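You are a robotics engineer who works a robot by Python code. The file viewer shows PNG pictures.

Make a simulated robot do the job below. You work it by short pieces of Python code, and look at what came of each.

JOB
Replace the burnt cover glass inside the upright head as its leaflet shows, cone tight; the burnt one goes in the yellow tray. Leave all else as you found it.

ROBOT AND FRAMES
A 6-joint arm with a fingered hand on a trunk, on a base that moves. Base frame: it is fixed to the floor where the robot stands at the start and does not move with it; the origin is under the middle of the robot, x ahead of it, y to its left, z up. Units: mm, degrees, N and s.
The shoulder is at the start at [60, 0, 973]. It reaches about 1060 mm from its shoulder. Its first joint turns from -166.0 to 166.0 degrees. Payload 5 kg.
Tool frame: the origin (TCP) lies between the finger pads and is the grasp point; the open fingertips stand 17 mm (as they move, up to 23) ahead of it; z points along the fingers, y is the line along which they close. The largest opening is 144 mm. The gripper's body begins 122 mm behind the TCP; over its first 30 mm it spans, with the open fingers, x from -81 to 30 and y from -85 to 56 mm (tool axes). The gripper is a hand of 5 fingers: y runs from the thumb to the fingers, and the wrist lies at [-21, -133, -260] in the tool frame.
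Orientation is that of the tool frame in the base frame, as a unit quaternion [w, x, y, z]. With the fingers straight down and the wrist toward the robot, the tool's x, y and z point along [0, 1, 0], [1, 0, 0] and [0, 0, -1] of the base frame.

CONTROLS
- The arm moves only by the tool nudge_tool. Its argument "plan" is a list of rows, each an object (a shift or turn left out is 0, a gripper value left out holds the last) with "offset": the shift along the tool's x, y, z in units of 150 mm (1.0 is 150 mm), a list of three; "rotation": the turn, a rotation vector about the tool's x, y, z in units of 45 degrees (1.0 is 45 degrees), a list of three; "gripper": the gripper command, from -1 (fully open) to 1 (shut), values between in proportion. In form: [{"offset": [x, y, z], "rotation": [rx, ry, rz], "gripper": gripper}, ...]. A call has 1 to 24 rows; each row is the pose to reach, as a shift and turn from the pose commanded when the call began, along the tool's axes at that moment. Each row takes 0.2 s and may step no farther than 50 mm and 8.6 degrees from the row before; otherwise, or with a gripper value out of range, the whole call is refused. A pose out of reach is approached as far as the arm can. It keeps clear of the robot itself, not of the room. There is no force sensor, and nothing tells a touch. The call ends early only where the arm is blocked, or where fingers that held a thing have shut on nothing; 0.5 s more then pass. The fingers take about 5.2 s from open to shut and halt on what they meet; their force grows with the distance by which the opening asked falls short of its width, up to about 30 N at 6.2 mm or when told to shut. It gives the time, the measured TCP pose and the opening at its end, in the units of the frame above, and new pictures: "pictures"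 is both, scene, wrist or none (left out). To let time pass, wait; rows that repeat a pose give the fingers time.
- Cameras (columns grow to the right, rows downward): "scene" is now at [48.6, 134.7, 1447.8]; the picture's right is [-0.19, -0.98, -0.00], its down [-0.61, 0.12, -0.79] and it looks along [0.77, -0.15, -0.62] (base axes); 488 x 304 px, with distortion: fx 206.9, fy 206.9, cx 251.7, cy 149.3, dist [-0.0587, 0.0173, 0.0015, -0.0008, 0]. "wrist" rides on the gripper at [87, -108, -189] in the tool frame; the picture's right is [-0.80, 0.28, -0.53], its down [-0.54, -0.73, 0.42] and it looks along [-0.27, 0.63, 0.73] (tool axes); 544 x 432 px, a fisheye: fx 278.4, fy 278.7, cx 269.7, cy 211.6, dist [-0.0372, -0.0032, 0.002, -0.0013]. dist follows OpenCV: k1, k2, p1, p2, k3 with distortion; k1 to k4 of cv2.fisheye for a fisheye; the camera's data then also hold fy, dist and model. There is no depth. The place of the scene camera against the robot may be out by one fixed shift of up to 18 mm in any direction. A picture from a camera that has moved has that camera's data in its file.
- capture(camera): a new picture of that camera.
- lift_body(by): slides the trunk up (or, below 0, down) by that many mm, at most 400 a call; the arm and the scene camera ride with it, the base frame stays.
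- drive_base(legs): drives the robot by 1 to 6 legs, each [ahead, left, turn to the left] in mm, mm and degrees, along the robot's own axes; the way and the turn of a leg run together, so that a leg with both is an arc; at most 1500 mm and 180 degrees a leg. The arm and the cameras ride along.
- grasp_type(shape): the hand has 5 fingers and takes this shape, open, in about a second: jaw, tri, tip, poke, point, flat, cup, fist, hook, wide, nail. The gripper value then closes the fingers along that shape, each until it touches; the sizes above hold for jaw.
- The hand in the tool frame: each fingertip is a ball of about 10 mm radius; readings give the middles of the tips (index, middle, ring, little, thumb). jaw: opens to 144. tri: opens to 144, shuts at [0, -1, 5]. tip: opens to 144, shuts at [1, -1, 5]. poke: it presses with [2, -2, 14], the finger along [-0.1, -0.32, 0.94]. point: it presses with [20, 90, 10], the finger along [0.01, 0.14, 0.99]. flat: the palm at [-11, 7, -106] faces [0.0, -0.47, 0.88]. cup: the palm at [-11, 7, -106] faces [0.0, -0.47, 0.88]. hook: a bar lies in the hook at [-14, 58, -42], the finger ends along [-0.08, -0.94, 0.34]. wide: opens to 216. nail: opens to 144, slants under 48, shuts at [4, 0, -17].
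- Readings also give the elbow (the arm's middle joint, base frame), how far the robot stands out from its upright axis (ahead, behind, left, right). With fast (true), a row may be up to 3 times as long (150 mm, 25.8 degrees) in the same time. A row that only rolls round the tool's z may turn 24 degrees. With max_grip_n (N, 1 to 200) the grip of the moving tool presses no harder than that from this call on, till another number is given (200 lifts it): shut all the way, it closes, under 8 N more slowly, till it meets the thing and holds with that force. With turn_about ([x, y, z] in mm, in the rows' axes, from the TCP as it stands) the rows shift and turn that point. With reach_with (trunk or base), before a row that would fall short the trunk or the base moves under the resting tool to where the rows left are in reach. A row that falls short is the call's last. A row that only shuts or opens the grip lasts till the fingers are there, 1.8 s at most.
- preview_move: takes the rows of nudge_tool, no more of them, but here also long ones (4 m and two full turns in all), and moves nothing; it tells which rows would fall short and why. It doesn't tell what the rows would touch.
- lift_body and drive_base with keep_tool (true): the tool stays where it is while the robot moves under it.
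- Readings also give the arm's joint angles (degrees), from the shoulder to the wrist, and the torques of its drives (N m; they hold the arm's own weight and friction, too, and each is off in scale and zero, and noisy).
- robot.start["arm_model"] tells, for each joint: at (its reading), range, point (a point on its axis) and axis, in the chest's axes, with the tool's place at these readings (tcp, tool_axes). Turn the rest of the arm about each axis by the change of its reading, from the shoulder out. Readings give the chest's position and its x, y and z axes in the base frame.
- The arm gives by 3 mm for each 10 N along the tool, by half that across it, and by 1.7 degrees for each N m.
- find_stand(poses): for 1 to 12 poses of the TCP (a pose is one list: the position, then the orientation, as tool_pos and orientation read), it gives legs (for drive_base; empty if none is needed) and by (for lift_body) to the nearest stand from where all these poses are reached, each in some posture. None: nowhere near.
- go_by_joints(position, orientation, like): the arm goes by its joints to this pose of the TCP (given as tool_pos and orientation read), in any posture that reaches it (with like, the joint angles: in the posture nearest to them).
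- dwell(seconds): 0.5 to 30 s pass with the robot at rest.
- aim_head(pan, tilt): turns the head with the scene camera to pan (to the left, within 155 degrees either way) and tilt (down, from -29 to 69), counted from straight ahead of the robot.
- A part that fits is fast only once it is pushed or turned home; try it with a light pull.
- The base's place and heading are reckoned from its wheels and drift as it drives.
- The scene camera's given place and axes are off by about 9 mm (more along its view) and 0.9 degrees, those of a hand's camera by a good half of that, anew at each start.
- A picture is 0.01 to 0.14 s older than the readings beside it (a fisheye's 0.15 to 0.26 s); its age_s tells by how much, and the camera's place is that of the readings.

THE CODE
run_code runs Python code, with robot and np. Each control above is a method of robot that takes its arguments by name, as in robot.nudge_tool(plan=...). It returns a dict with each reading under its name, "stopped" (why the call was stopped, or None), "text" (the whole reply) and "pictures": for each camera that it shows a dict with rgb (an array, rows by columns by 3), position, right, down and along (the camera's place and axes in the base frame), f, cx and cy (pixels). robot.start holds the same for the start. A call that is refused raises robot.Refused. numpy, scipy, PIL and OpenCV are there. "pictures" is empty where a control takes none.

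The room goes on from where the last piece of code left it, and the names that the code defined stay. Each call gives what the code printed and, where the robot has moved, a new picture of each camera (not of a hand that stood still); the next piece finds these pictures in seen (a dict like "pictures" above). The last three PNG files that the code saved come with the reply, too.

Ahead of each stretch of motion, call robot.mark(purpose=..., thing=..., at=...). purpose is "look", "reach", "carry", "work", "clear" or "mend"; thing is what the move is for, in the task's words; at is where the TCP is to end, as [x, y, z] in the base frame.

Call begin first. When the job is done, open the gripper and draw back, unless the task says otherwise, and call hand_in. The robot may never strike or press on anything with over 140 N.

Request:
begin()

```text
The code runs in /workdir/runs/start0.
t: 0.0
tool_pos: [354.1, -286.2, 1064.3]
orientation: [0.0, 0.707, 0.707, 0.0]
width: 143.7
shape: jaw
fingertips: [[9.5, 80.9, 5.1], [-16.6, 81.8, 6.9], [-39.2, 82.4, 0.1], [-61.4, 80.5, -25.7], [0.2, -83.0, 2.5]]
joint angles: [62.4, -16.9, 0.0, 112.0, 11.0, 82.4, -94.0]
joint torques: [-0.56, -10.96, 0.65, -16.84, 2.3, 0.3, -0.03]
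elbow: [30.6, 57.8, 1325.7]
trunk travel left (down, up): [-382.0, 208.0]
robot x, y, heading: [0.6, 1.5, 0.1]
stands out: [462.0, 319.0, 319.0, 375.0]
chest position: [0.9, 0.3, 972.5]
chest axes: [[1.0, 0.0, 0.0], [0.0, 1.0, 0.0002], [0.0, -0.0002, 1.0]]
head pan, tilt: [-10.9, 38.1]
at 0 s; pictures: scene, wrist
```

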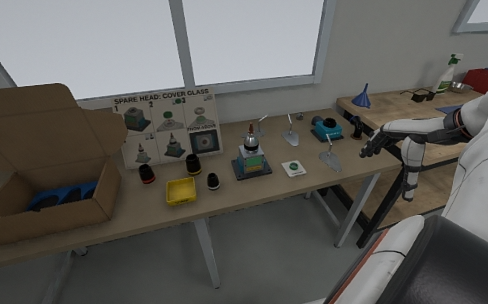

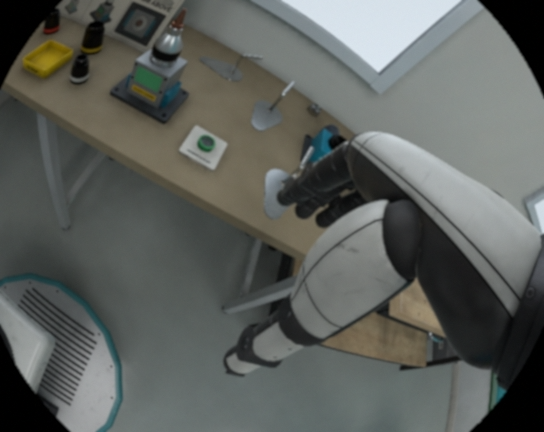

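```python
from PIL import Image
import cv2, json
print(robot.start.keys())
print(robot.start['arm_model'])
for k,p in robot.start['pictures'].items():
    print(k,{a:b for a,b in p.items() if a!='rgb'})
def crop(p,box,s,name):
    im=Image.fromarray(p['rgb'] if isinstance(p,dict) else p).crop(box)
    im=im.resize((int(im.width*s),int(im.height*s)),Image.BICUBIC); im.save(name)
p=robot.start['pictures']['scene']
crop(p,(100,75,240,215),7,'a.png')
crop(p,(215,95,375,205),7,'b.png')
crop(robot.start['pictures']['wrist'],(20,0,360,240),3.5,'c.png')
```

```text
dict_keys(['stopped', 'text', 't', 'tool_pos', 'orientation', 'width', 'shape', 'fingertips', 'joint angles', 'joint torques', 'elbow', 'trunk travel left (down, up)', 'robot x, y, heading', 'stands out', 'chest position', 'chest axes', 'head pan, tilt', 'pictures', 'arm_model'])
{'at': [62.41, -16.86, 0.0, 112.02, 11.04, 82.38, -94.03], 'range': [[-164.0, 164.0], [-84.0, 118.0], [0.0, 0.0], [2.0, 147.0], [-164.0, 164.0], [-164.0, 164.0], [-172.0, 172.0]], 'point': [[60.0, 0.1, -171.4], [60.0, 0.2, 0.2], [45.7, 27.5, 101.8], [29.8, 58.0, 350.1], [91.9, -61.0, 377.3], [220.6, -307.3, 352.3], [262.7, -307.3, 296.3]], 'axis': [[0.0, -0.0002, -1.0], [0.8863, 0.4631, 0.0], [0.0, 0.0, 0.0], [0.8863, 0.4631, 0.0], [0.4613, -0.8827, -0.0898], [0.9909, -0.0611, 0.1202], [0.6016, -0.0004, -0.7988]], 'slides': [False, False, False, False, False, False, False], 'tcp': [353.9, -286.1, 92.0], 'tool_axes': [[0.0002, 1.0, -0.0003], [1.0, -0.0002, -0.0002], [-0.0002, -0.0003, -1.0]]}
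scene {'position': array([  48.6,  134.7, 1447.8]), 'right': array([-1.89e-01, -9.82e-01, -1.00e-04]), 'down': array([-0.6057,  0.1167, -0.7871]), 'along': array([ 0.7729, -0.1487, -0.6168]), 'f': 206.9, 'cx': 251.7, 'cy': 149.3, 'fy': 206.9, 'dist': array([-0.0587,  0.0173,  0.0015, -0.0008,  0.    ]), 'model': 'radial', 'age_s': 0.037}
wrist {'position': array([ 246.1, -198.4, 1252.6]), 'right': array([ 0.2839, -0.7962,  0.5344]), 'down': array([-0.7269, -0.5421, -0.4215]), 'along': array([ 0.6253, -0.2688, -0.7326]), 'f': 278.4, 'cx': 269.7, 'cy': 211.6, 'fy': 278.7, 'dist': array([-0.0372, -0.0032,  0.002 , -0.0013]), 'model': 'fisheye', 'age_s': 0.208}
at 0 s; pictures: a.png, b.png, c.png
```

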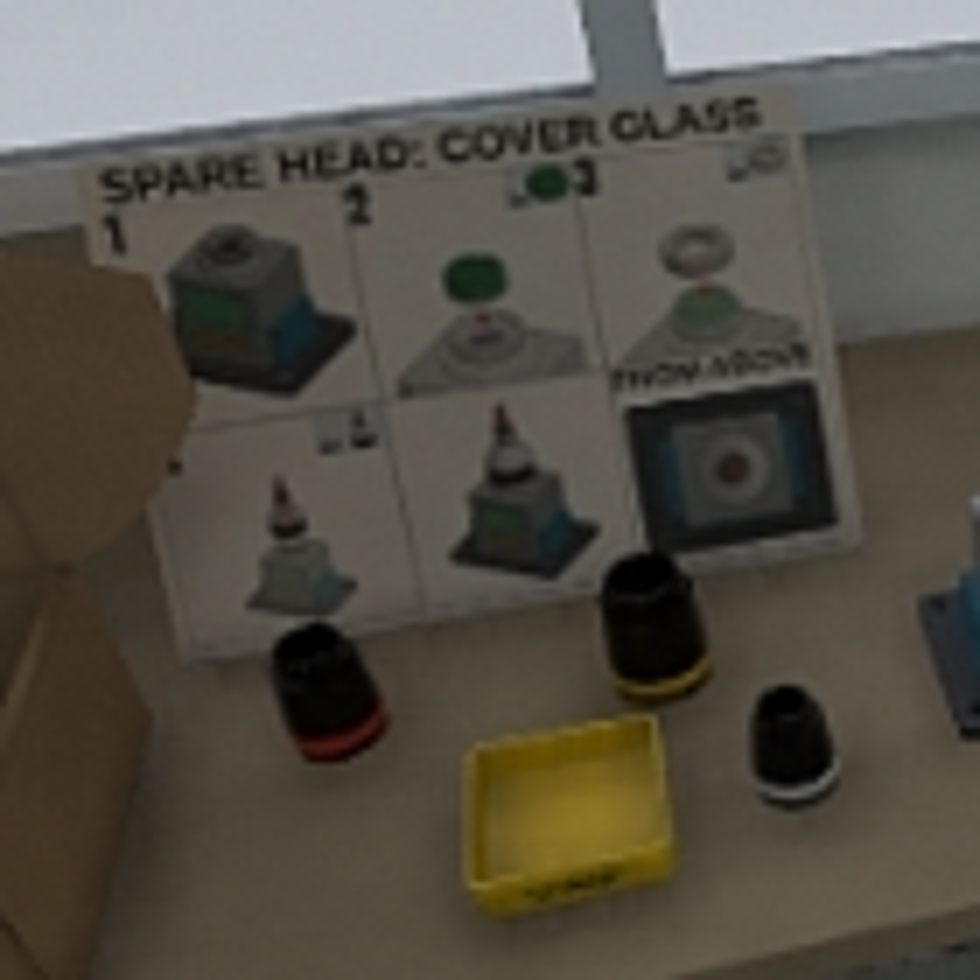

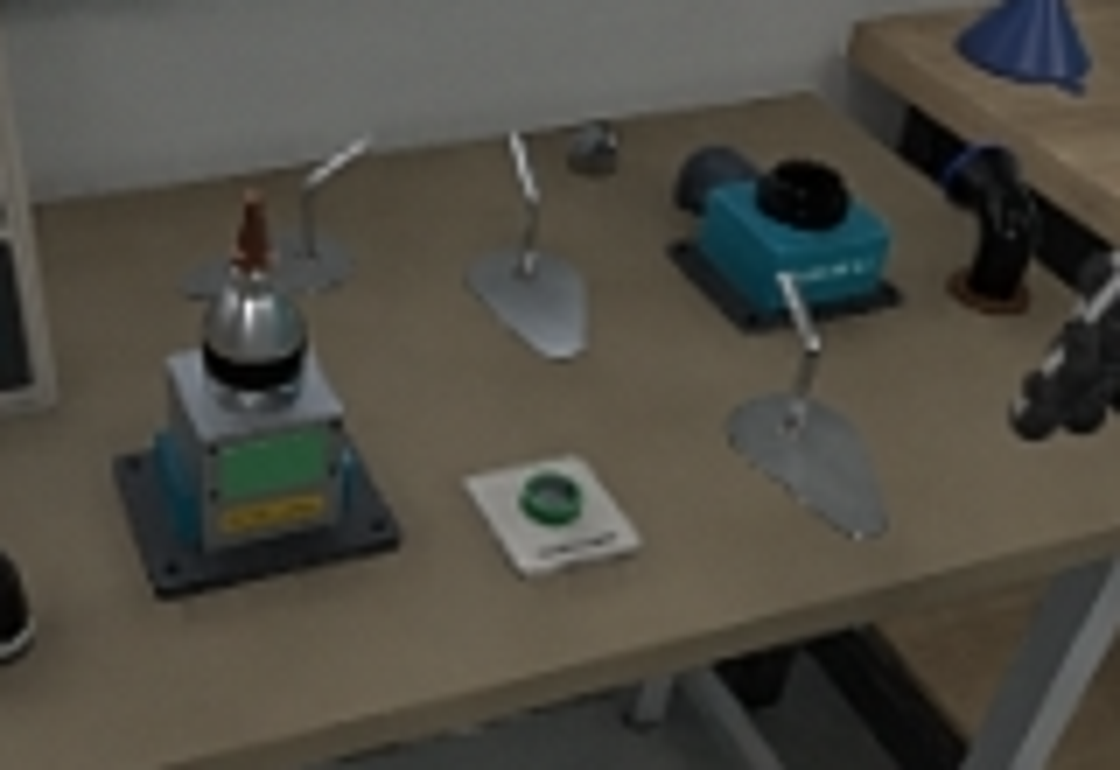

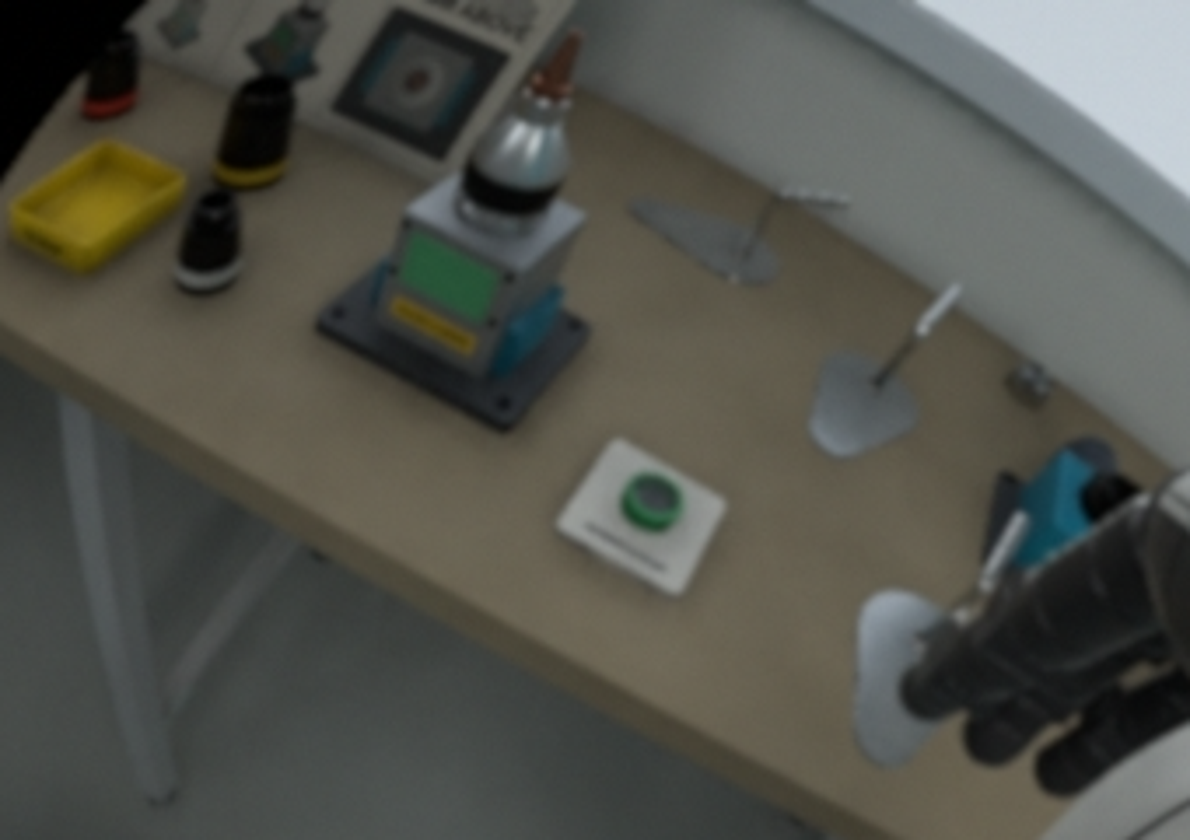

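```python
from scipy.spatial.transform import Rotation as Rot
from scipy.optimize import least_squares
def K_(p): return np.array([[p['f'],0,p['cx']],[0,p.get('fy',p['f']),p['cy']],[0,0,1.]])
def Rc(p): return np.array([p['right'],p['down'],p['along']]).T
def ray(p,uv):
    uv=np.array(uv,float).reshape(-1,1,2)
    if p['model']=='fisheye': n=cv2.fisheye.undistortPoints(uv,K_(p),np.array(p['dist'],float))
    else: n=cv2.undistortPointsIter(uv,K_(p),np.array(p['dist'],float),None,None,(3,100,1e-9))
    n=n.reshape(-1,2); d=np.c_[n,np.ones(len(n))]@Rc(p).T
    d/=np.linalg.norm(d,axis=1)[:,None]
    return d[0] if len(d)==1 else d
def proj(p,X):
    X=np.array(X,float).reshape(-1,3); c=(X-p['position'])@Rc(p)
    if p['model']=='fisheye': uv,_=cv2.fisheye.projectPoints(c.reshape(-1,1,3),np.zeros(3),np.zeros(3),K_(p),np.array(p['dist'],float))
    else: uv,_=cv2.projectPoints(c,np.zeros(3),np.zeros(3),K_(p),np.array(p['dist'],float))
    uv=uv.reshape(-1,2); return uv[0] if len(uv)==1 else uv
def onz(p,uv,z):
    d=ray(p,uv); return p['position']+d*(z-p['position'][2])/d[2]
def tri(obs):
    A=np.zeros((3,3));b=np.zeros(3)
    for p,uv in obs:
        d=ray(p,uv);M=np.eye(3)-np.outer(d,d);A+=M;b+=M@p['position']
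    X=np.linalg.solve(A,b)
    return X,[np.round(proj(p,X)-np.array(uv),1) for p,uv in obs]
np.set_printoptions(precision=2,suppress=True,linewidth=150)
S0=robot.start['pictures']['scene'];W0=robot.start['pictures']['wrist']
sb=lambda x,y:(215+x/7-.5,95+y/7-.5)
sa=lambda x,y:(100+x/7-.5,75+y/7-.5)
wc=lambda x,y:(20+x/3.5-.5,y/3.5-.5)
for n,a,b in [('tip',sb(253,192),wc(575,33)),('glass',sb(551,490),wc(654,493)),('padFL',sb(527,576),wc(557,522)),('padFR',sb(641,546),wc(679,594)),('padBL',sb(466,479),wc(620,439)),('baseFL',sb(158,590),wc(318,322)),('baseFR',sb(400,541),wc(508,424)),('topFL',sb(199,441),wc(406,209)),('topFR',sb(343,414),wc(524,263)),('whitecone',sa(787,700),wc(218,200)),('trayFR',sa(673,852),wc(76,252))]:
    print(n,*tri([(S0,a),(W0,b)]))
```

```text
tip [ 693.32   15.   1056.29] [array([-0.1,  1.1]), array([ 1.7, -1.5])]
glass [ 654.55 -162.88  851.2 ] [array([0.1, 0.7]), array([ 0.8, -1.3])]
padFL [ 598.84 -128.87  842.64] [array([0. , 0.2]), array([ 0.2, -0.3])]
padFR [ 616.23 -208.89  832.88] [array([0.1, 0.5]), array([ 0.6, -1. ])]
padBL [ 694.07 -122.47  833.26] [array([0.1, 0.5]), array([ 0.6, -0.9])]
baseFL [632.11  82.22 835.79] [array([0.1, 0.7]), array([ 0.7, -1.2])]
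baseFR [643.62 -65.01 839.17] [array([0.1, 0.3]), array([ 0.3, -0.5])]
topFL [652.92  52.85 928.13] [array([0. , 0.5]), array([ 0.5, -0.7])]
topFR [657.86 -29.74 933.02] [array([ 0., -0.]), array([-0.,  0.])]
whitecone [617.85 177.17 891.99] [array([0.1, 0.8]), array([ 0.8, -1.2])]
trayFR [546.74 240.57 864.53] [array([0.2, 1. ]), array([ 0.8, -1.5])]
at 0 s; pictures: none, as the robot has not moved
```

```python
def topview(p,z,xr,yr,s,name=None):
    xs=np.arange(xr[1],xr[0],-1/s);ys=np.arange(yr[1],yr[0],-1/s)
    Y,X=np.meshgrid(ys,xs);P=np.c_[X.ravel(),Y.ravel(),np.full(X.size,z)]
    uv=proj(p,P).reshape(*X.shape,2).astype(np.float32)
    im=cv2.remap(p['rgb'],uv[...,0],uv[...,1],cv2.INTER_CUBIC)
    if name: Image.fromarray(im).save(name)
    return im
im=topview(S0,830,(400,1100),(-600,800),0.8).copy()
for x in range(400,1101,100):
    cv2.line(im,(0,int((1100-x)*.8)),(2000,int((1100-x)*.8)),(255,255,0),1);cv2.putText(im,str(x),(0,int((1100-x)*.8)),0,.4,(255,255,255))
for y in range(-600,801,100):
    cv2.line(im,(int((800-y)*.8),0),(int((800-y)*.8),2000),(255,255,0),1);cv2.putText(im,str(y),(int((800-y)*.8),12),0,.4,(255,255,255))
Image.fromarray(im).save('a.png')
AM=robot.start['arm_model']
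q_at=np.array(AM['at']);PT=np.array(AM['point']);AX=np.array(AM['axis']);RG=np.array(AM['range'])
JI=[0,1,3,4,5,6]
def rodr(a,t):
    a=a/np.linalg.norm(a);Kx=np.array([[0,-a[2],a[1]],[a[2],0,-a[0]],[-a[1],a[0],0]])
    return np.eye(3)+np.sin(t)*Kx+(1-np.cos(t))*Kx@Kx
def fk(q,pts=False):
    R=np.eye(3);t=np.zeros(3);L=[];A=[]
    for i in JI:
        L.append(R@PT[i]+t);A.append(R@AX[i])
        Ri=rodr(AX[i],np.radians(q[i]-q_at[i]));ti=PT[i]-Ri@PT[i]
        t=R@ti+t;R=R@Ri
    p=R@np.array(AM['tcp'])+t;Rt=R@np.array(AM['tool_axes']).T
    return (p,Rt,np.array(L),np.array(A)) if pts else (p,Rt)
def ik(p,R,q0,lim=True):
    q=np.array(q0,float).copy()
    for it in range(80):
        pp,RR,L,A=fk(q,True)
        e=np.r_[p-pp,300*Rot.from_matrix(R@RR.T).as_rotvec()]
        if np.linalg.norm(e)<.05:break
        J=np.r_[np.cross(A,pp-L).T,300*A.T]
        dq=J.T@np.linalg.solve(J@J.T+25*np.eye(6),e)
        dq*=min(1,.3/np.abs(dq).max())
        q[JI]+=np.degrees(dq)
        if lim:q=np.clip(q,RG[:,0],RG[:,1])
    return q,np.linalg.norm(e)
R0=np.array([[0,1,0],[1,0,0],[0,0,-1.]]).T
def Ryaw(a): return Rot.from_euler('z',a,degrees=True).as_matrix()@R0
for bx,by,bz in [(0,0,972),(130,0,972),(130,0,1100),(130,0,1180),(130,100,1100)]:
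    print('stand',bx,by,bz)
    P=np.array([695,12,975.])-[bx,by,bz]
    q0,e=ik(P,Ryaw(0),q_at)
    for sg in(1,-1):
        q=q0
        for a in range(0,361,5):
            qn,e=ik(P,Ryaw(sg*a),q)
            if e>1:break
            q=qn
            if a%45==0:print('  ',sg*a,q)
        print(' limit',sg*a,q)
```

```text
stand 0 0 972
   0 [  1.07   9.56   0.    96.99  -9.87  42.36 -12.69]
   45 [  9.95  19.7    0.    83.67  16.35  68.82 -87.83]
   90 [  10.49   39.61    0.     53.69   -1.6   114.7  -138.36]
 limit 115 [   8.62   52.37    0.     32.18  -23.09  144.83 -167.95]
   0 [  1.07   9.56   0.    96.99  -9.87  42.36 -12.69]
   -45 [ -9.84  14.64   0.    90.5  -54.17  67.    51.71]
   -90 [-13.32  31.66   0.    66.22 -72.28 111.75  68.94]
 limit -125 [-11.42  47.9    0.    39.89 -95.91 154.84  58.02]
stand 130 0 972
   0 [  1.44 -11.15   0.   119.45  -8.87  40.31 -12.81]
   45 [ 12.89  -0.68   0.   108.91  19.72  66.12 -93.08]
   90 [  13.     15.73    0.     89.06    3.55  103.66 -141.63]
 limit 120 [   9.77   23.99    0.     77.63  -13.44  124.56 -168.78]
   0 [  1.44 -11.15   0.   119.45  -8.87  40.31 -12.81]
   -45 [-12.98  -5.58   0.   114.06 -55.82  65.95  57.32]
   -90 [-16.71  10.1    0.    96.32 -68.21 104.71  80.07]
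   -135 [-11.72  25.32   0.    75.71 -76.03 142.03  89.57]
 limit -165 [ -7.08  31.12   0.    67.07 -82.09 162.99  92.16]
stand 130 0 1100
   0 [  1.44  -2.55   0.   130.28  -1.14  17.68  -8.78]
   45 [  12.89    7.16    0.    119.11   35.1    50.18 -104.33]
   90 [  13.     21.98    0.     99.12   12.72   86.44 -144.29]
 limit 125 [   8.95   30.56    0.     86.2    -6.49  107.73 -170.42]
   0 [  1.44  -2.55   0.   130.28  -1.14  17.68  -8.78]
   -45 [-12.98   2.64   0.   124.51 -61.96  49.54  79.2 ]
   -90 [-16.72  16.93   0.   106.29 -62.35  86.74  97.79]
   -135 [-11.72  30.45   0.    86.37 -58.49 116.86 111.41]
   -180 [ -2.97  37.37   0.    75.36 -46.06 131.39 134.91]
 limit -225 [  5.29  34.73   0.    79.62 -20.53 119.7  170.77]
stand 130 0 1180
   0 [  1.44   6.78   0.   133.72  18.57   3.07 -21.23]
   45 [  12.89   15.25    0.    122.25   48.27   42.28 -116.27]
   90 [  12.99   28.5     0.    102.09   18.44   77.15 -147.26]
 limit 125 [   8.95   36.32    0.     89.26   -1.24   97.13 -169.72]
   0 [  1.44   6.78   0.   133.72  18.57   3.07 -21.23]
   -45 [-12.98  11.29   0.   127.77 -71.74  41.42  96.96]
   -90 [-16.72  23.95   0.   109.27 -61.07  76.84 108.07]
   -135 [-11.73  36.22   0.    89.43 -52.38 104.95 120.4 ]
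   -180 [ -2.98  42.57   0.    78.63 -37.88 117.86 142.86]
 limit -220 [  4.3   40.87   0.    81.56 -17.73 110.18 169.9 ]
stand 130 100 1100
   0 [ 16.39  -0.15   0.   127.67  25.49  22.22 -48.49]
   45 [  24.88   11.84    0.    113.16   30.51   59.78 -114.91]
   90 [  22.82   26.53    0.     92.38    5.62   95.23 -153.59]
 limit 115 [  19.86   32.02    0.     83.91   -7.66  109.29 -171.53]
   0 [ 16.39  -0.15   0.   127.67  25.49  22.22 -48.49]
   -45 [  1.28   1.11   0.   126.27 -58.4   39.3   70.22]
   -90 [ -5.35  14.19   0.   110.03 -63.02  78.25  93.78]
   -135 [ -2.08  28.59   0.    89.24 -60.16 110.86 106.99]
   -180 [  5.98  37.83   0.    74.62 -51.79 131.65 126.21]
   -225 [ 15.24  36.95   0.    76.05 -25.58 123.97 164.39]
 limit -235 [ 16.22  36.18   0.    77.29 -21.96 121.41 169.29]
at 0 s; pictures: a.png
```

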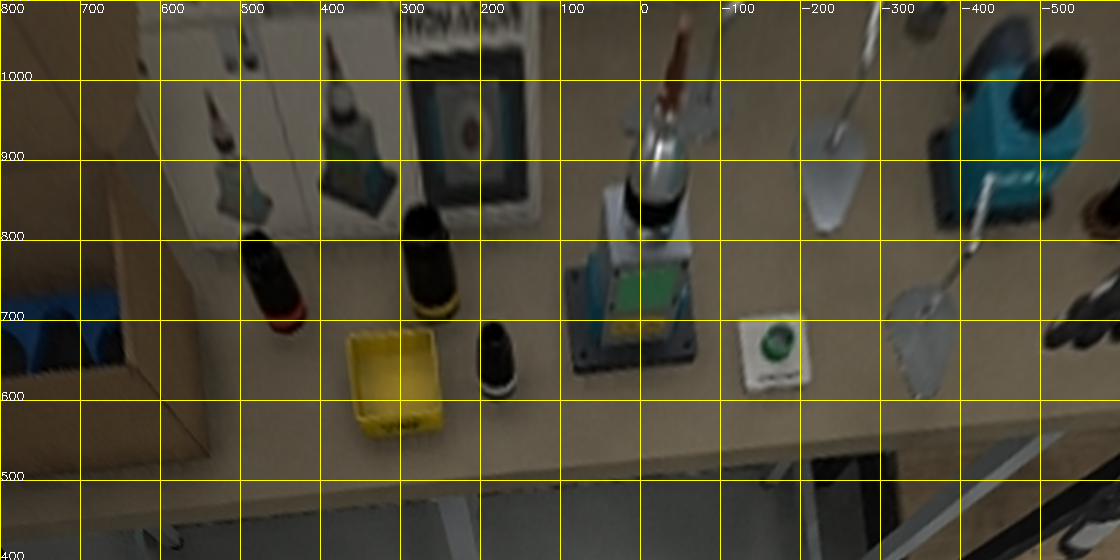

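```python
print('leg foot',onz(S0,(216,287),0),onz(S0,(338,246),0))
print('leaflet bottom',onz(S0,sa(862,548),830),onz(S0,sa(185,665),830))
for uv in [sa(797,88),sa(78,165)]:
    d=ray(S0,uv)
    for x in (830,870,910):print(S0['position']+d*(x-48.6)/d[0])
for bx in (100,140,170):
  for by in (0,60):
    for bz in (1030,1060,1090,1120):
        P=np.array([695,12,975.])-[bx,by,bz]
        q0,e=ik(P,Ryaw(0),q_at);lim=[];m6=999;mx=0
        for sg in(1,-1):
            q=q0
            for a in range(0,361,5):
                qn,e=ik(P,Ryaw(sg*a),q)
                if e>1:break
                mx=max(mx,np.abs(qn-q).max()/5);q=qn;m6=min(m6,abs(q[5]))
            lim.append(sg*(a-5))
        print(bx,by,bz,lim,round(m6),round(mx,1))
```

```text
leg foot [544.09 264.89   0.  ] [ 637.98 -611.98    0.  ]
leaflet bottom [822.54 126.15 830.  ] [786.86 553.72 830.  ]
[ 830.    134.08 1149.99]
[ 870.    134.05 1134.74]
[ 910.    134.02 1119.5 ]
[ 830.    510.01 1141.26]
[ 870.    529.23 1125.57]
[ 910.    548.44 1109.88]
100 0 1030 [115, -225] 30 2.7
100 0 1060 [120, -220] 25 3.0
100 0 1090 [120, -220] 20 3.6
100 0 1120 [120, -220] 15 4.5
100 60 1030 [110, -230] 30 2.7
100 60 1060 [110, -230] 25 3.1
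100 60 1090 [115, -225] 20 3.6
100 60 1120 [115, -225] 15 4.5
140 0 1030 [120, -225] 30 2.7
140 0 1060 [120, -220] 25 3.1
140 0 1090 [120, -220] 19 3.8
140 0 1120 [120, -220] 14 4.9
140 60 1030 [110, -230] 30 2.8
140 60 1060 [110, -230] 25 3.2
140 60 1090 [110, -225] 20 3.8
140 60 1120 [115, -225] 14 4.9
170 0 1030 [120, -220] 31 2.8
170 0 1060 [120, -220] 25 3.2
170 0 1090 [120, -220] 20 3.8
170 0 1120 [120, -215] 14 5.0
170 60 1030 [110, -230] 31 2.8
170 60 1060 [110, -225] 25 3.2
170 60 1090 [110, -225] 20 3.9
170 60 1120 [110, -225] 14 5.1
at 0 s; pictures: none, as the robot has not moved
```

```python
robot.mark(purpose="reach",thing="cone of the upright head",at=[494,-286,1139])
r=robot.drive_base(legs=[[140,0,0]]);print(r['text'])
S1=r['pictures']['scene'];r1=r
W1=robot.capture(camera='wrist')['pictures']['wrist']
r=robot.lift_body(by=75);print(r['text'])
crop(S1,(70,85,230,245),7,'a.png')
crop(S1,(215,115,335,235),9,'b.png')
```

```text
t: 1.2
tool_pos: [502.2, -284.6, 1063.8]
orientation: [-0.002, 0.706, 0.708, -0.003]
width: 143.8
shape: jaw
fingertips: [[9.5, 80.9, 5.1], [-16.6, 81.8, 6.9], [-39.2, 82.4, 0.1], [-61.4, 80.5, -25.7], [0.2, -83.0, 2.5]]
joint angles: [62.3, -16.8, 0.0, 111.9, 10.7, 82.5, -93.9]
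joint torques: [0.77, -12.63, 0.55, -16.91, 2.05, 0.39, -0.07]
elbow: [175.2, 57.1, 1325.1]
trunk travel left (down, up): [-382.0, 208.0]
robot x, y, heading: [142.4, -0.4, 0.3]
stands out: [465.0, 319.0, 319.0, 375.0]
chest position: [148.5, -1.0, 974.1]
chest axes: [[1.0, 0.0028, -0.0027], [-0.0028, 1.0, 0.0002], [0.0027, -0.0002, 1.0]]
head pan, tilt: [-10.9, 38.1]
t: 2.7
tool_pos: [500.6, -285.1, 1139.1]
orientation: [-0.002, 0.706, 0.708, -0.003]
width: 143.8
shape: jaw
fingertips: [[9.5, 80.9, 5.1], [-16.6, 81.8, 6.9], [-39.2, 82.4, 0.1], [-61.4, 80.5, -25.7], [0.2, -83.0, 2.5]]
joint angles: [62.1, -16.7, 0.0, 111.9, 10.6, 82.4, -93.7]
joint torques: [-0.5, -11.51, 0.59, -17.09, 2.21, 0.38, 0.01]
elbow: [177.3, 57.9, 1398.5]
trunk travel left (down, up): [-457.0, 133.0]
robot x, y, heading: [142.3, -0.4, 0.3]
stands out: [462.0, 319.0, 319.0, 375.0]
chest position: [146.2, 0.5, 1048.0]
chest axes: [[1.0, 0.0028, -0.0001], [-0.0028, 1.0, 0.0002], [0.0001, -0.0002, 1.0]]
head pan, tilt: [-10.9, 38.1]
at 3 s; pictures: scene, wrist, a.png, b.png
```

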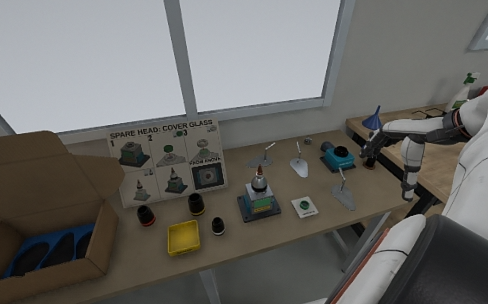

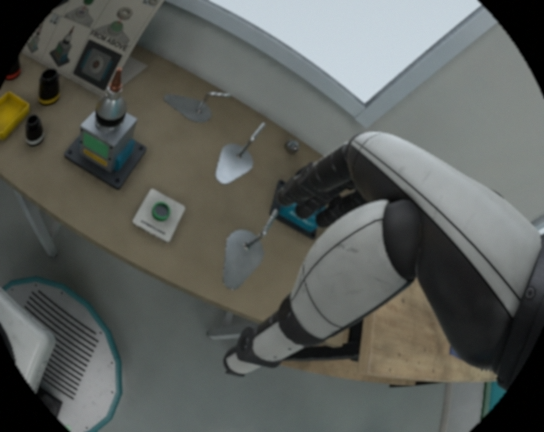

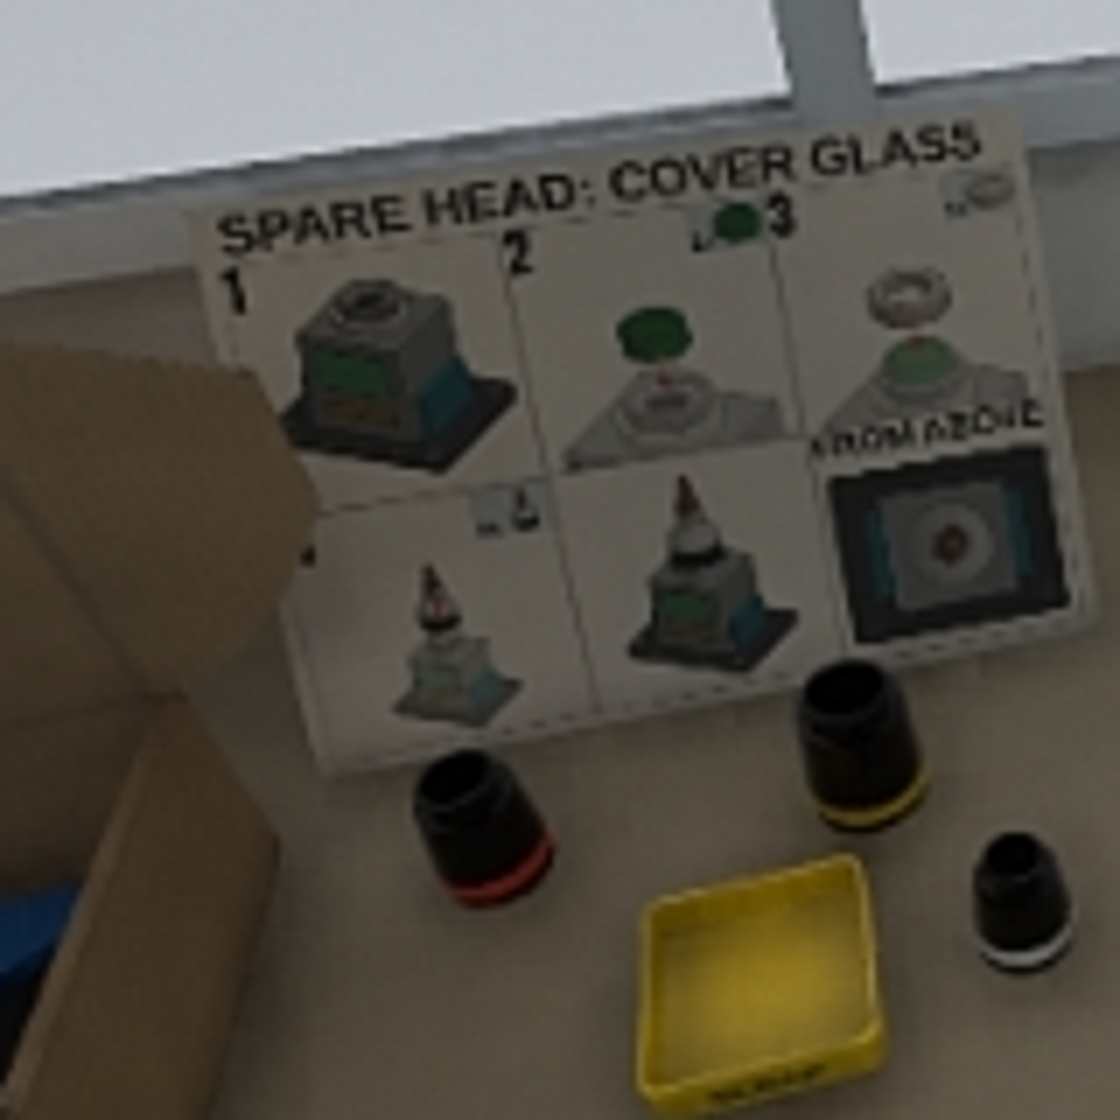

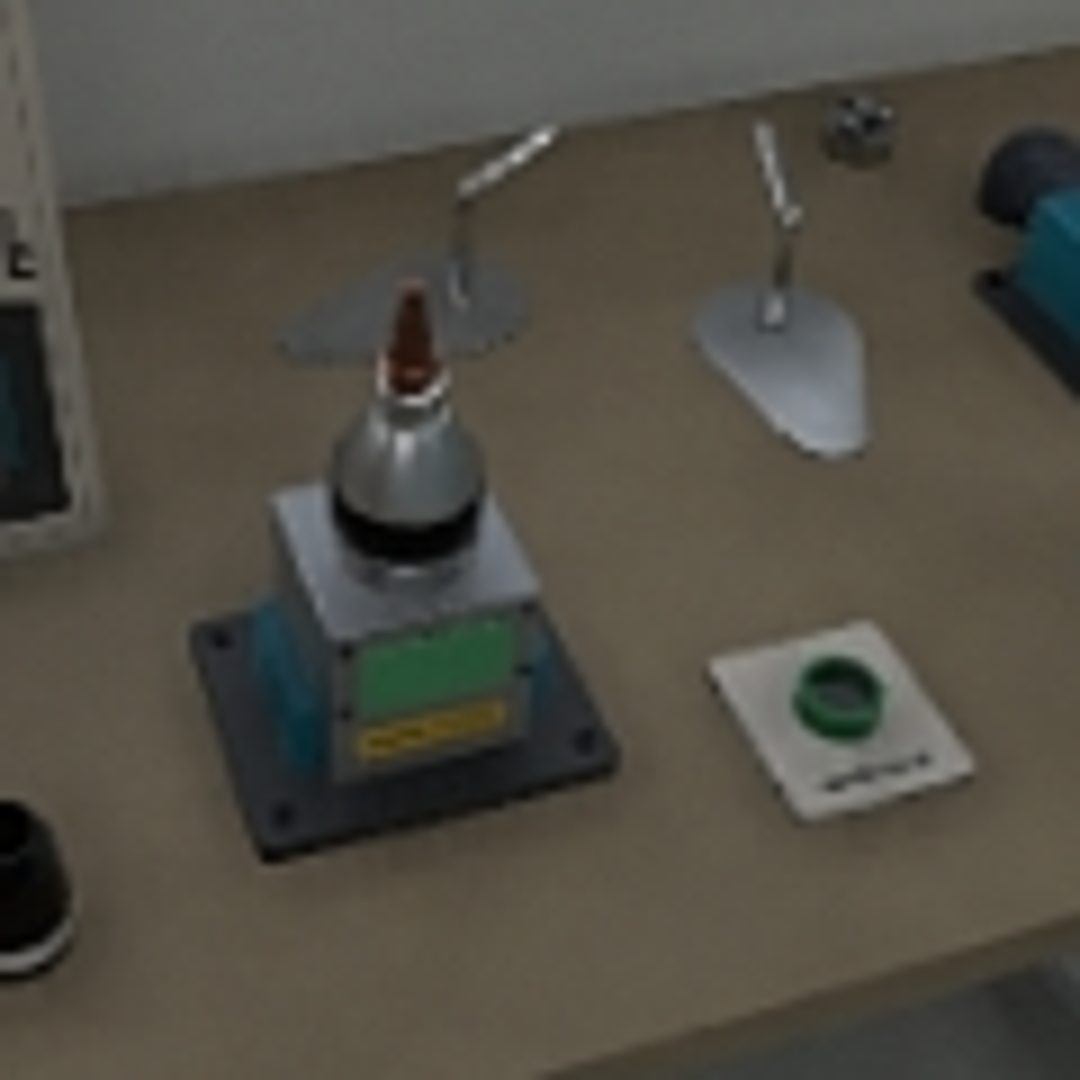

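```python
S2=seen['scene'];W2=seen['wrist'];r2=r
def Rq(q): return Rot.from_quat([q[1],q[2],q[3],q[0]]).as_matrix()
def pose(r): return np.array(r['tool_pos'],float),Rq(r['orientation'])
def yaw_tilt(R):
    y=R[:,1];return round(np.degrees(np.arctan2(y[1],y[0])),2),np.round(np.degrees(R[:2,2]),2)
CMD={'p':pose(r)[0],'R':pose(r)[1],'yaw':0.}
LOG=[]
def rows_of(ps):
    out=[]
    for e in ps:
        p,R=e[0],e[1]
        row={'offset':(CMD['R'].T@(np.array(p,float)-CMD['p'])/150).tolist(),'rotation':(Rot.from_matrix(CMD['R'].T@R).as_rotvec(degrees=True)/45).tolist()}
        if len(e)>2 and e[2] is not None: row['gripper']=float(e[2])
        out.append(row)
    return out
def show(r):
    p,R=pose(r)
    print('t',r['t'],'pos',p,'err',p-CMD['p'],'yaw/tilt',*yaw_tilt(R),'roterr',Rot.from_matrix(R@CMD['R'].T).as_rotvec(degrees=True),'w',r['width'],'stopped',r['stopped'])
    print('  q',r['joint angles'],'tau',r['joint torques'],'chest',r['chest position']);print('  tips',r['fingertips'])
def run(ps,pictures=None,**kw):
    if pictures:kw['pictures']=pictures
    r=robot.nudge_tool(plan=rows_of(ps),**kw)
    CMD['p']=np.array(ps[-1][0],float);CMD['R']=ps[-1][1]
    LOG.append(r);show(r)
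    if r['stopped']:print(r['text'])
    return r
def gw(w): return float(np.clip(1-2*w/144,-1,1))
def seg(p0,y0,p1,y1,n,g0=None,g1=None):
    p0=np.array(p0,float);p1=np.array(p1,float)
    return [(p0+(p1-p0)*i/n,Ryaw(y0+(y1-y0)*i/n),None if g1 is None else g0+(g1-g0)*i/n) for i in range(1,n+1)]
print(robot.preview_move(plan=rows_of([([600,-130,1115],Ryaw(-35)),([680,-10,1095],Ryaw(-90)),([695,12,1050],Ryaw(-150)),([695,12,975],Ryaw(-205))]))['text'])
robot.mark(purpose="reach",thing="cone of the upright head",at=[695,12,975])
r=robot.grasp_type(shape='tri');show(r)
rA=run(seg(CMD['p'],0,[600,-130,1115],-32,5),'both')
crop(rA['pictures']['wrist'],(0,0,544,432),2.2,'a.png')
```

```text
would fall short: row 1, 2, 3, 4 (row 1: the arm would meet the robot's body; short by 122.0 mm and 23.0 degrees; another posture of the arm reaches the last pose; with reach_with the robot looks for a place from which the rows are in reach)
fingertips at the last pose, as now bent (base frame): [[618.0, 38.0, 972.0], [628.0, 61.0, 971.0], [636.0, 83.0, 977.0], [648.0, 101.0, 1003.0], [770.0, -23.0, 974.0]]
t 3.6 pos [ 500.6 -285.6 1139.9] err [ 0.  -0.5  0.8] yaw/tilt 0.16 [-0.41 -0.08] roterr [0. 0. 0.] w 142.2 stopped None
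  q [62.1, -16.7, 0.0, 111.8, 10.6, 82.4, -93.6] tau [-0.7, -11.07, 0.66, -16.57, 2.31, 0.26, -0.07] chest [146.1, 0.6, 1048.0]
  tips [[12.4, 81.2, 5.3], [-13.4, 82.1, 5.8], [-36.7, -10.0, -75.2], [-52.5, -12.3, -79.7], [0.2, -83.0, 2.5]]
t 4.5 pos [ 531.8 -232.4 1132.2] err [ -68.2 -102.4   17.2] yaw/tilt -10.71 [0. 0.] roterr [ 0.    0.   21.29] w 142.2 stopped None
  q [50.2, -25.0, 0.0, 119.7, 8.1, 68.1, -66.9] tau [-0.18, -8.85, 0.63, -17.48, 1.67, -0.74, -0.03] chest [146.1, 0.7, 1048.0]
  tips [[12.4, 81.2, 5.3], [-12.2, 81.4, 5.7], [-34.8, -11.1, -78.0], [-52.2, -11.9, -88.2], [0.2, -83.0, 2.5]]
at 4 s; pictures: scene, wrist, a.png
```

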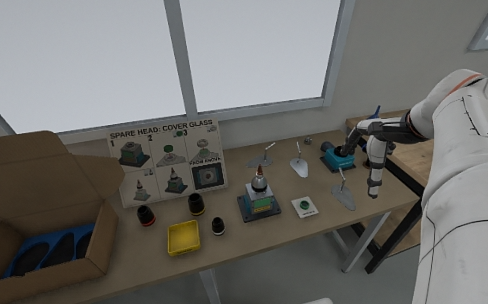

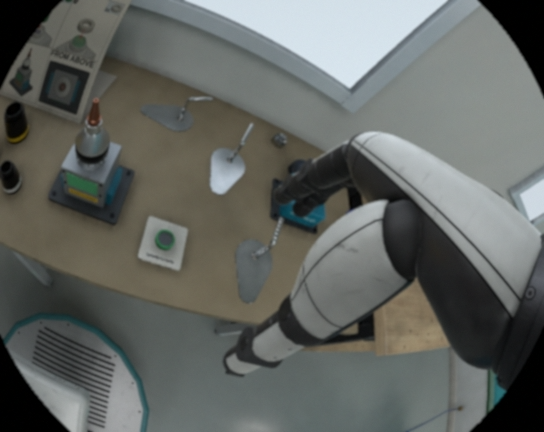

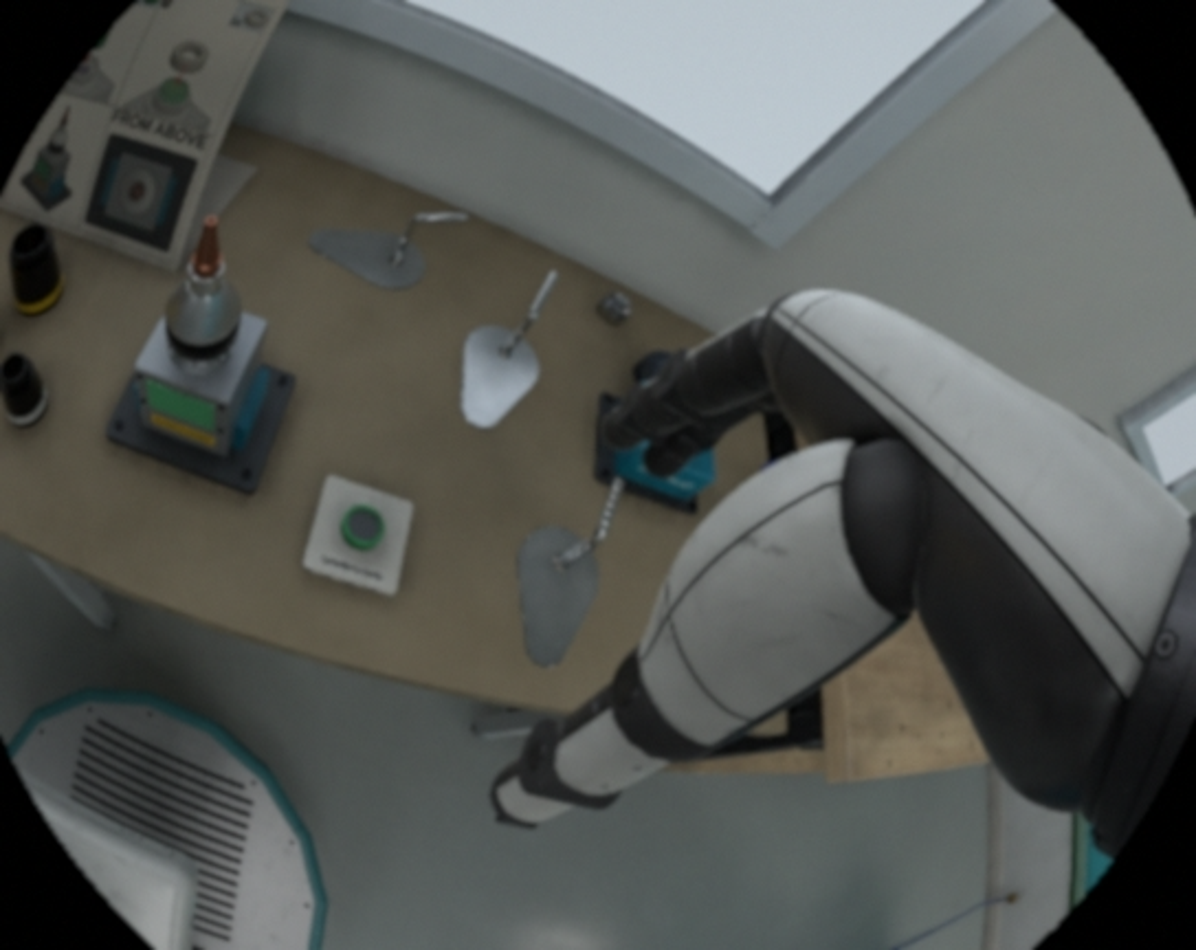

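```python
CMD['p'],CMD['R']=pose(rA)
def pv(ps,full=False):
    t=robot.preview_move(plan=rows_of(ps))['text'];return t if full else t.split('\n')[0]
CH=np.array(rA['chest position'])
def ikpath(ps,q):
    for e in ps:
        q,err=ik(np.array(e[0])-CH,e[1],q);print('  ',e[0],yaw_tilt(e[1])[0],q,round(err,1))
for ps in [
 [([640,-150,1110],Ryaw(-35)),([690,-20,1095],Ryaw(-90)),([695,12,1050],Ryaw(-150)),([695,12,975],Ryaw(-205))],
 [([670,-150,1110],Ryaw(-40)),([700,-20,1095],Ryaw(-90)),([695,12,1050],Ryaw(-150)),([695,12,975],Ryaw(-205))]+[([695,12,975],Ryaw(a)) for a in range(-180,111,30)]+[([695,12,975],Ryaw(110)),([695,12,1030],Ryaw(110))]]:
    try: print(pv(ps))
    except Exception as e: print(e)
    ikpath(ps,rA['joint angles'])
```

```text
would fall short: row 1, 2, 3, 4 (row 1: the arm would meet the robot's body; short by 138.0 mm and 24.0 degrees; another posture of the arm reaches the last pose; with reach_with the robot looks for a place from which the rows are in reach)
   [640, -150, 1110] -35.0 [ 16.36 -20.25   0.   118.97 -29.76  54.6   11.21] 0.0
   [690, -20, 1095] -90.0 [-13.67   4.42   0.    96.97 -70.33 108.01  73.16] 0.0
   [695, 12, 1050] -150.0 [ -9.21  26.2    0.    74.56 -75.87 150.66  95.22] 0.0
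   [695, 12, 975] 155.0 [  2.4   31.5    0.    77.16 -35.76 134.   152.55] 0.0
would fall short: row 1, 2, 3, 4, 5 (row 1: the arm would meet the robot's body; short by 161.0 mm and 29.0 degrees; another posture of the arm reaches the last pose; with reach_with the robot looks for a place from which the rows are in reach)
   [670, -150, 1110] -40.0 [ 13.16 -14.96   0.   114.57 -36.34  56.62  21.4 ] 0.0
   [700, -20, 1095] -90.0 [-13.39   5.99   0.    95.14 -70.41 108.09  72.73] 0.0
   [695, 12, 1050] -150.0 [ -9.21  26.2    0.    74.56 -75.87 150.66  95.22] 0.0
   [695, 12, 975] 155.0 [  2.4   31.5    0.    77.16 -35.76 134.   152.55] 0.0
   [695, 12, 975] -180.0 [ -2.98  32.16   0.    76.14 -51.65 139.46 129.44] 0.0
   [695, 12, 975] -150.0 [ -9.21  28.5    0.    81.75 -61.05 131.98 111.56] 0.0
   [695, 12, 975] -120.0 [-14.34  20.98   0.    92.75 -63.53 114.73 101.01] 0.0
   [695, 12, 975] -90.0 [-17.18  11.13   0.   106.05 -63.9   93.32  91.77] 0.0
   [695, 12, 975] -60.0 [-16.04   0.64   0.   118.61 -62.03  69.16  79.44] 0.0
   [695, 12, 975] -30.0 [ -9.31  -7.65   0.   127.29 -50.51  42.88  55.37] 0.0
   [695, 12, 975] 0.0 [  1.62  -9.61   0.   129.17  -4.44  27.17 -10.43] 0.0
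   [695, 12, 975] 30.0 [ 10.89  -3.88   0.   123.48  28.58  43.95 -79.6 ] 0.0
   [695, 12, 975] 60.0 [  14.62    6.02    0.    112.39   23.88   68.88 -115.65] 0.0
   [695, 12, 975] 90.0 [  13.47   16.43    0.     99.07    9.26   92.51 -143.53] 0.0
   [695, 12, 975] 110.0 [  10.91   22.59    0.     90.47   -3.05  107.21 -161.99] 0.0
   [695, 12, 1030] 110.0 [  10.91   20.36    0.     85.73   -7.34  115.75 -162.77] 0.0
at 4 s; pictures: scene, wrist
```

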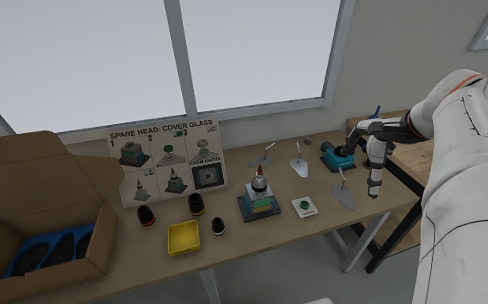

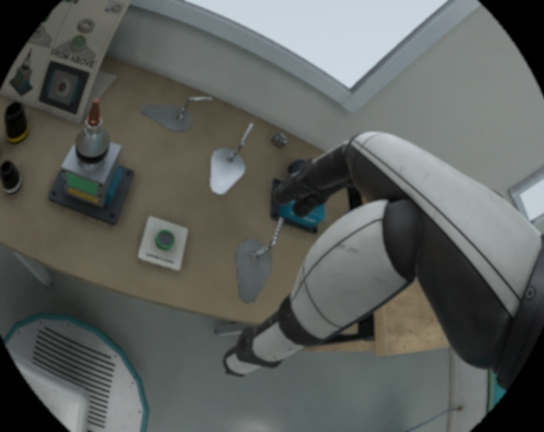

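```python
for ps in [
 [([660,-190,1110],Ryaw(-25)),([700,-60,1095],Ryaw(-80)),([695,12,1060],Ryaw(-150)),([695,12,975],Ryaw(-205))],
 [([640,-215,1115],Ryaw(-20)),([700,-120,1100],Ryaw(-50)),([700,-20,1095],Ryaw(-90)),([695,12,1050],Ryaw(-150)),([695,12,975],Ryaw(-205))]+[([695,12,975],Ryaw(a)) for a in range(-180,111,30)]+[([695,12,975],Ryaw(110)),([695,12,1030],Ryaw(110))]]:
    try: print(pv(ps))
    except Exception as e: print(e)
    ikpath(ps[:4],rA['joint angles'])
```

```text
would fall short: row 4 (row 4: joint 6 at its end (1 is at the shoulder); short by 10.0 mm and 34.0 degrees; another posture of the arm reaches the last pose; with reach_with the robot looks for a place from which the rows are in reach)
   [660, -190, 1110] -25.0 [ 25.38 -14.76   0.   114.4  -12.94  50.52 -13.82] 0.0
   [700, -60, 1095] -80.0 [ -8.45   0.99   0.   100.87 -66.47  95.36  67.21] 0.0
   [695, 12, 1060] -150.0 [ -9.21  26.05   0.    73.38 -78.89 154.04  92.  ] 0.0
   [695, 12, 975] 155.0 [  2.4   31.5    0.    77.16 -35.77 134.   152.55] 0.0
would fall short: row 5, 6 (row 5: joint 6 at its end (1 is at the shoulder); short by 9.0 mm and 34.0 degrees; another posture of the arm reaches the last pose; with reach_with the robot looks for a place from which the rows are in reach)
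   [640, -215, 1115] -20.0 [ 32.26 -15.2    0.   114.08  -3.55  52.73 -31.11] 0.0
   [700, -120, 1100] -50.0 [  4.71  -8.98   0.   110.49 -48.96  64.39  40.8 ] 0.0
   [700, -20, 1095] -90.0 [-13.4    5.98   0.    95.14 -70.42 108.08  72.74] 0.0
   [695, 12, 1050] -150.0 [ -9.21  26.2    0.    74.56 -75.87 150.66  95.22] 0.0
at 4 s; pictures: scene, wrist
```

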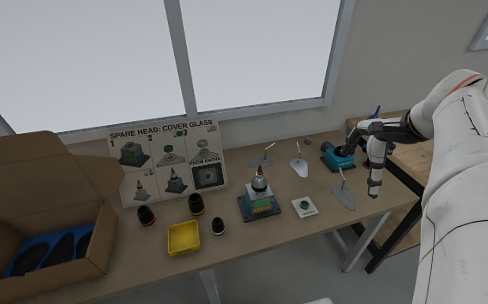

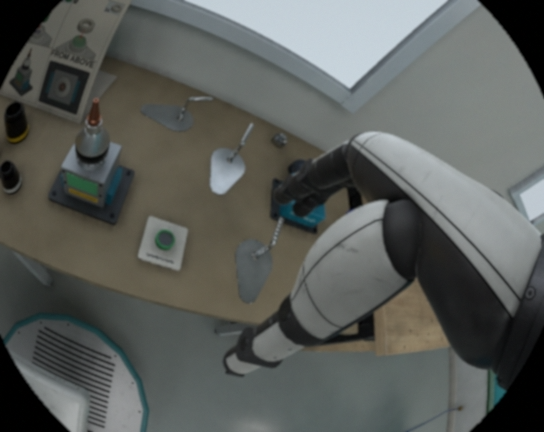

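```python
def rows_of(ps):
    out=[];prev=np.zeros(3)
    for e in ps:
        p,R=e[0],e[1]
        rv=Rot.from_matrix(CMD['R'].T@R).as_rotvec(degrees=True);n=np.linalg.norm(rv)
        if n>1e-6:
            rv=min([rv*(n+360*k)/n for k in(-2,-1,0,1)],key=lambda v:np.linalg.norm(v-prev))
        prev=rv
        row={'offset':(CMD['R'].T@(np.array(p,float)-CMD['p'])/150).tolist(),'rotation':(rv/45).tolist()}
        if len(e)>2 and e[2] is not None: row['gripper']=float(e[2])
        out.append(row)
    return out
for ps in [
 [([660,-190,1110],Ryaw(-25)),([700,-60,1095],Ryaw(-80)),([695,12,1060],Ryaw(-150)),([695,12,975],Ryaw(-205))]+[([695,12,975],Ryaw(a)) for a in range(-180,111,30)]+[([695,12,975],Ryaw(110)),([695,12,1030],Ryaw(110))]]:
    try: print(pv(ps))
    except Exception as e: print(e)
```

```text
every row is in reach
at 4 s; pictures: scene, wrist
```

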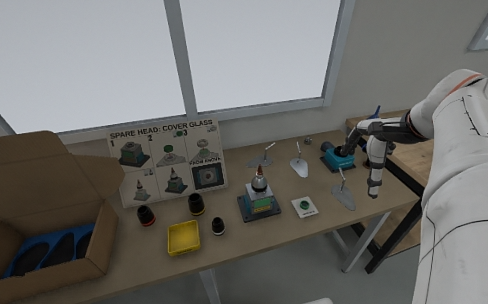

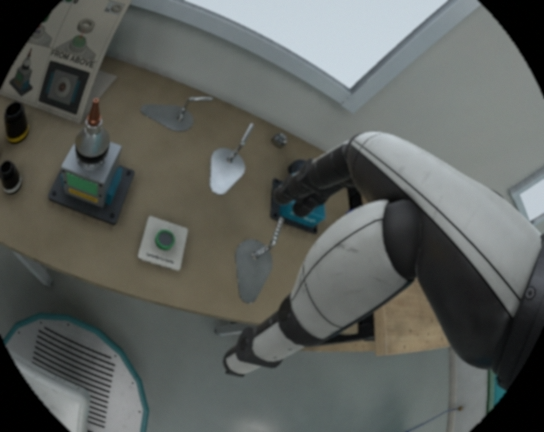

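```python
from scipy.interpolate import PchipInterpolator
CMD['yaw']=-10.71
def path(wps,step=40,dyaw=8,g=None):
    """smooth path through waypoints [x,y,z,yaw]; g=(g0,g1)"""
    P=np.array([np.r_[CMD['p'],CMD['yaw']]]+[list(w) for w in wps],float)
    cost=lambda D:np.maximum(np.linalg.norm(D[:,:3],axis=1)/step,np.abs(D[:,3])/dyaw)
    s=np.r_[0,np.cumsum(cost(np.diff(P,axis=0))+1e-9)]
    f=PchipInterpolator(s,P);u=np.linspace(0,s[-1],500);F=f(u)
    c=np.r_[0,np.cumsum(cost(np.diff(F,axis=0)))];n=max(1,int(np.ceil(c[-1]-1e-6)))
    Q=f(np.interp(np.linspace(0,c[-1],n+1)[1:],c,u));Q[-1]=P[-1]
    return [(q[:3],Ryaw(q[3]),None if g is None else g[0]+(g[1]-g[0])*(i+1)/n,q[3]) for i,q in enumerate(Q)]
def go(ps,pictures=None,**kw):
    t=pv(ps)
    if 'every row' not in t: raise RuntimeError(t)
    r=run(ps,pictures,**kw)
    if len(ps[-1])>3:CMD['yaw']=ps[-1][3]
    return r
robot.mark(purpose="reach",thing="cone of the upright head",at=[695,12,975])
rB=go(path([[660,-190,1110,-25],[692,-105,1098,-55]]),'wrist')
rC=go(path([[696,5,1085,-110]]),'wrist')
crop(rB['pictures']['wrist'],(0,0,544,432),2.2,'a.png')
crop(rC['pictures']['wrist'],(0,0,544,432),2.2,'b.png')
```

```text
t 7.2 pos [ 696.1 -108.  1097.1] err [ 4.1 -3.  -0.9] yaw/tilt -54.72 [0.33 0.1 ] roterr [ 0.1  -0.33  0.28] w 142.2 stopped None
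  q [1.9, -8.9, 0.0, 110.8, -53.0, 68.7, 47.5] tau [-0.25, -15.09, 0.73, -16.85, -1.68, -1.47, -0.05] chest [146.6, 1.0, 1048.0]
  tips [[12.4, 81.2, 5.3], [-12.2, 81.4, 5.7], [-34.8, -11.1, -78.0], [-52.2, -11.9, -88.2], [0.2, -83.0, 2.5]]
t 9.6 pos [ 697.7    4.6 1085.3] err [ 1.7 -0.4  0.3] yaw/tilt -110.15 [ 0.45 -0.08] roterr [-0.08 -0.45 -0.15] w 142.2 stopped None
  q [-14.5, 13.9, 0.0, 86.5, -74.7, 125.7, 80.5] tau [-0.33, -21.84, 0.74, -14.06, -1.85, -0.34, 0.0] chest [146.7, -0.3, 1047.7]
  tips [[12.4, 81.2, 5.3], [-12.2, 81.4, 5.7], [-34.8, -11.1, -78.0], [-52.2, -11.9, -88.2], [0.2, -83.0, 2.5]]
at 10 s; pictures: scene, wrist, a.png, b.png
```

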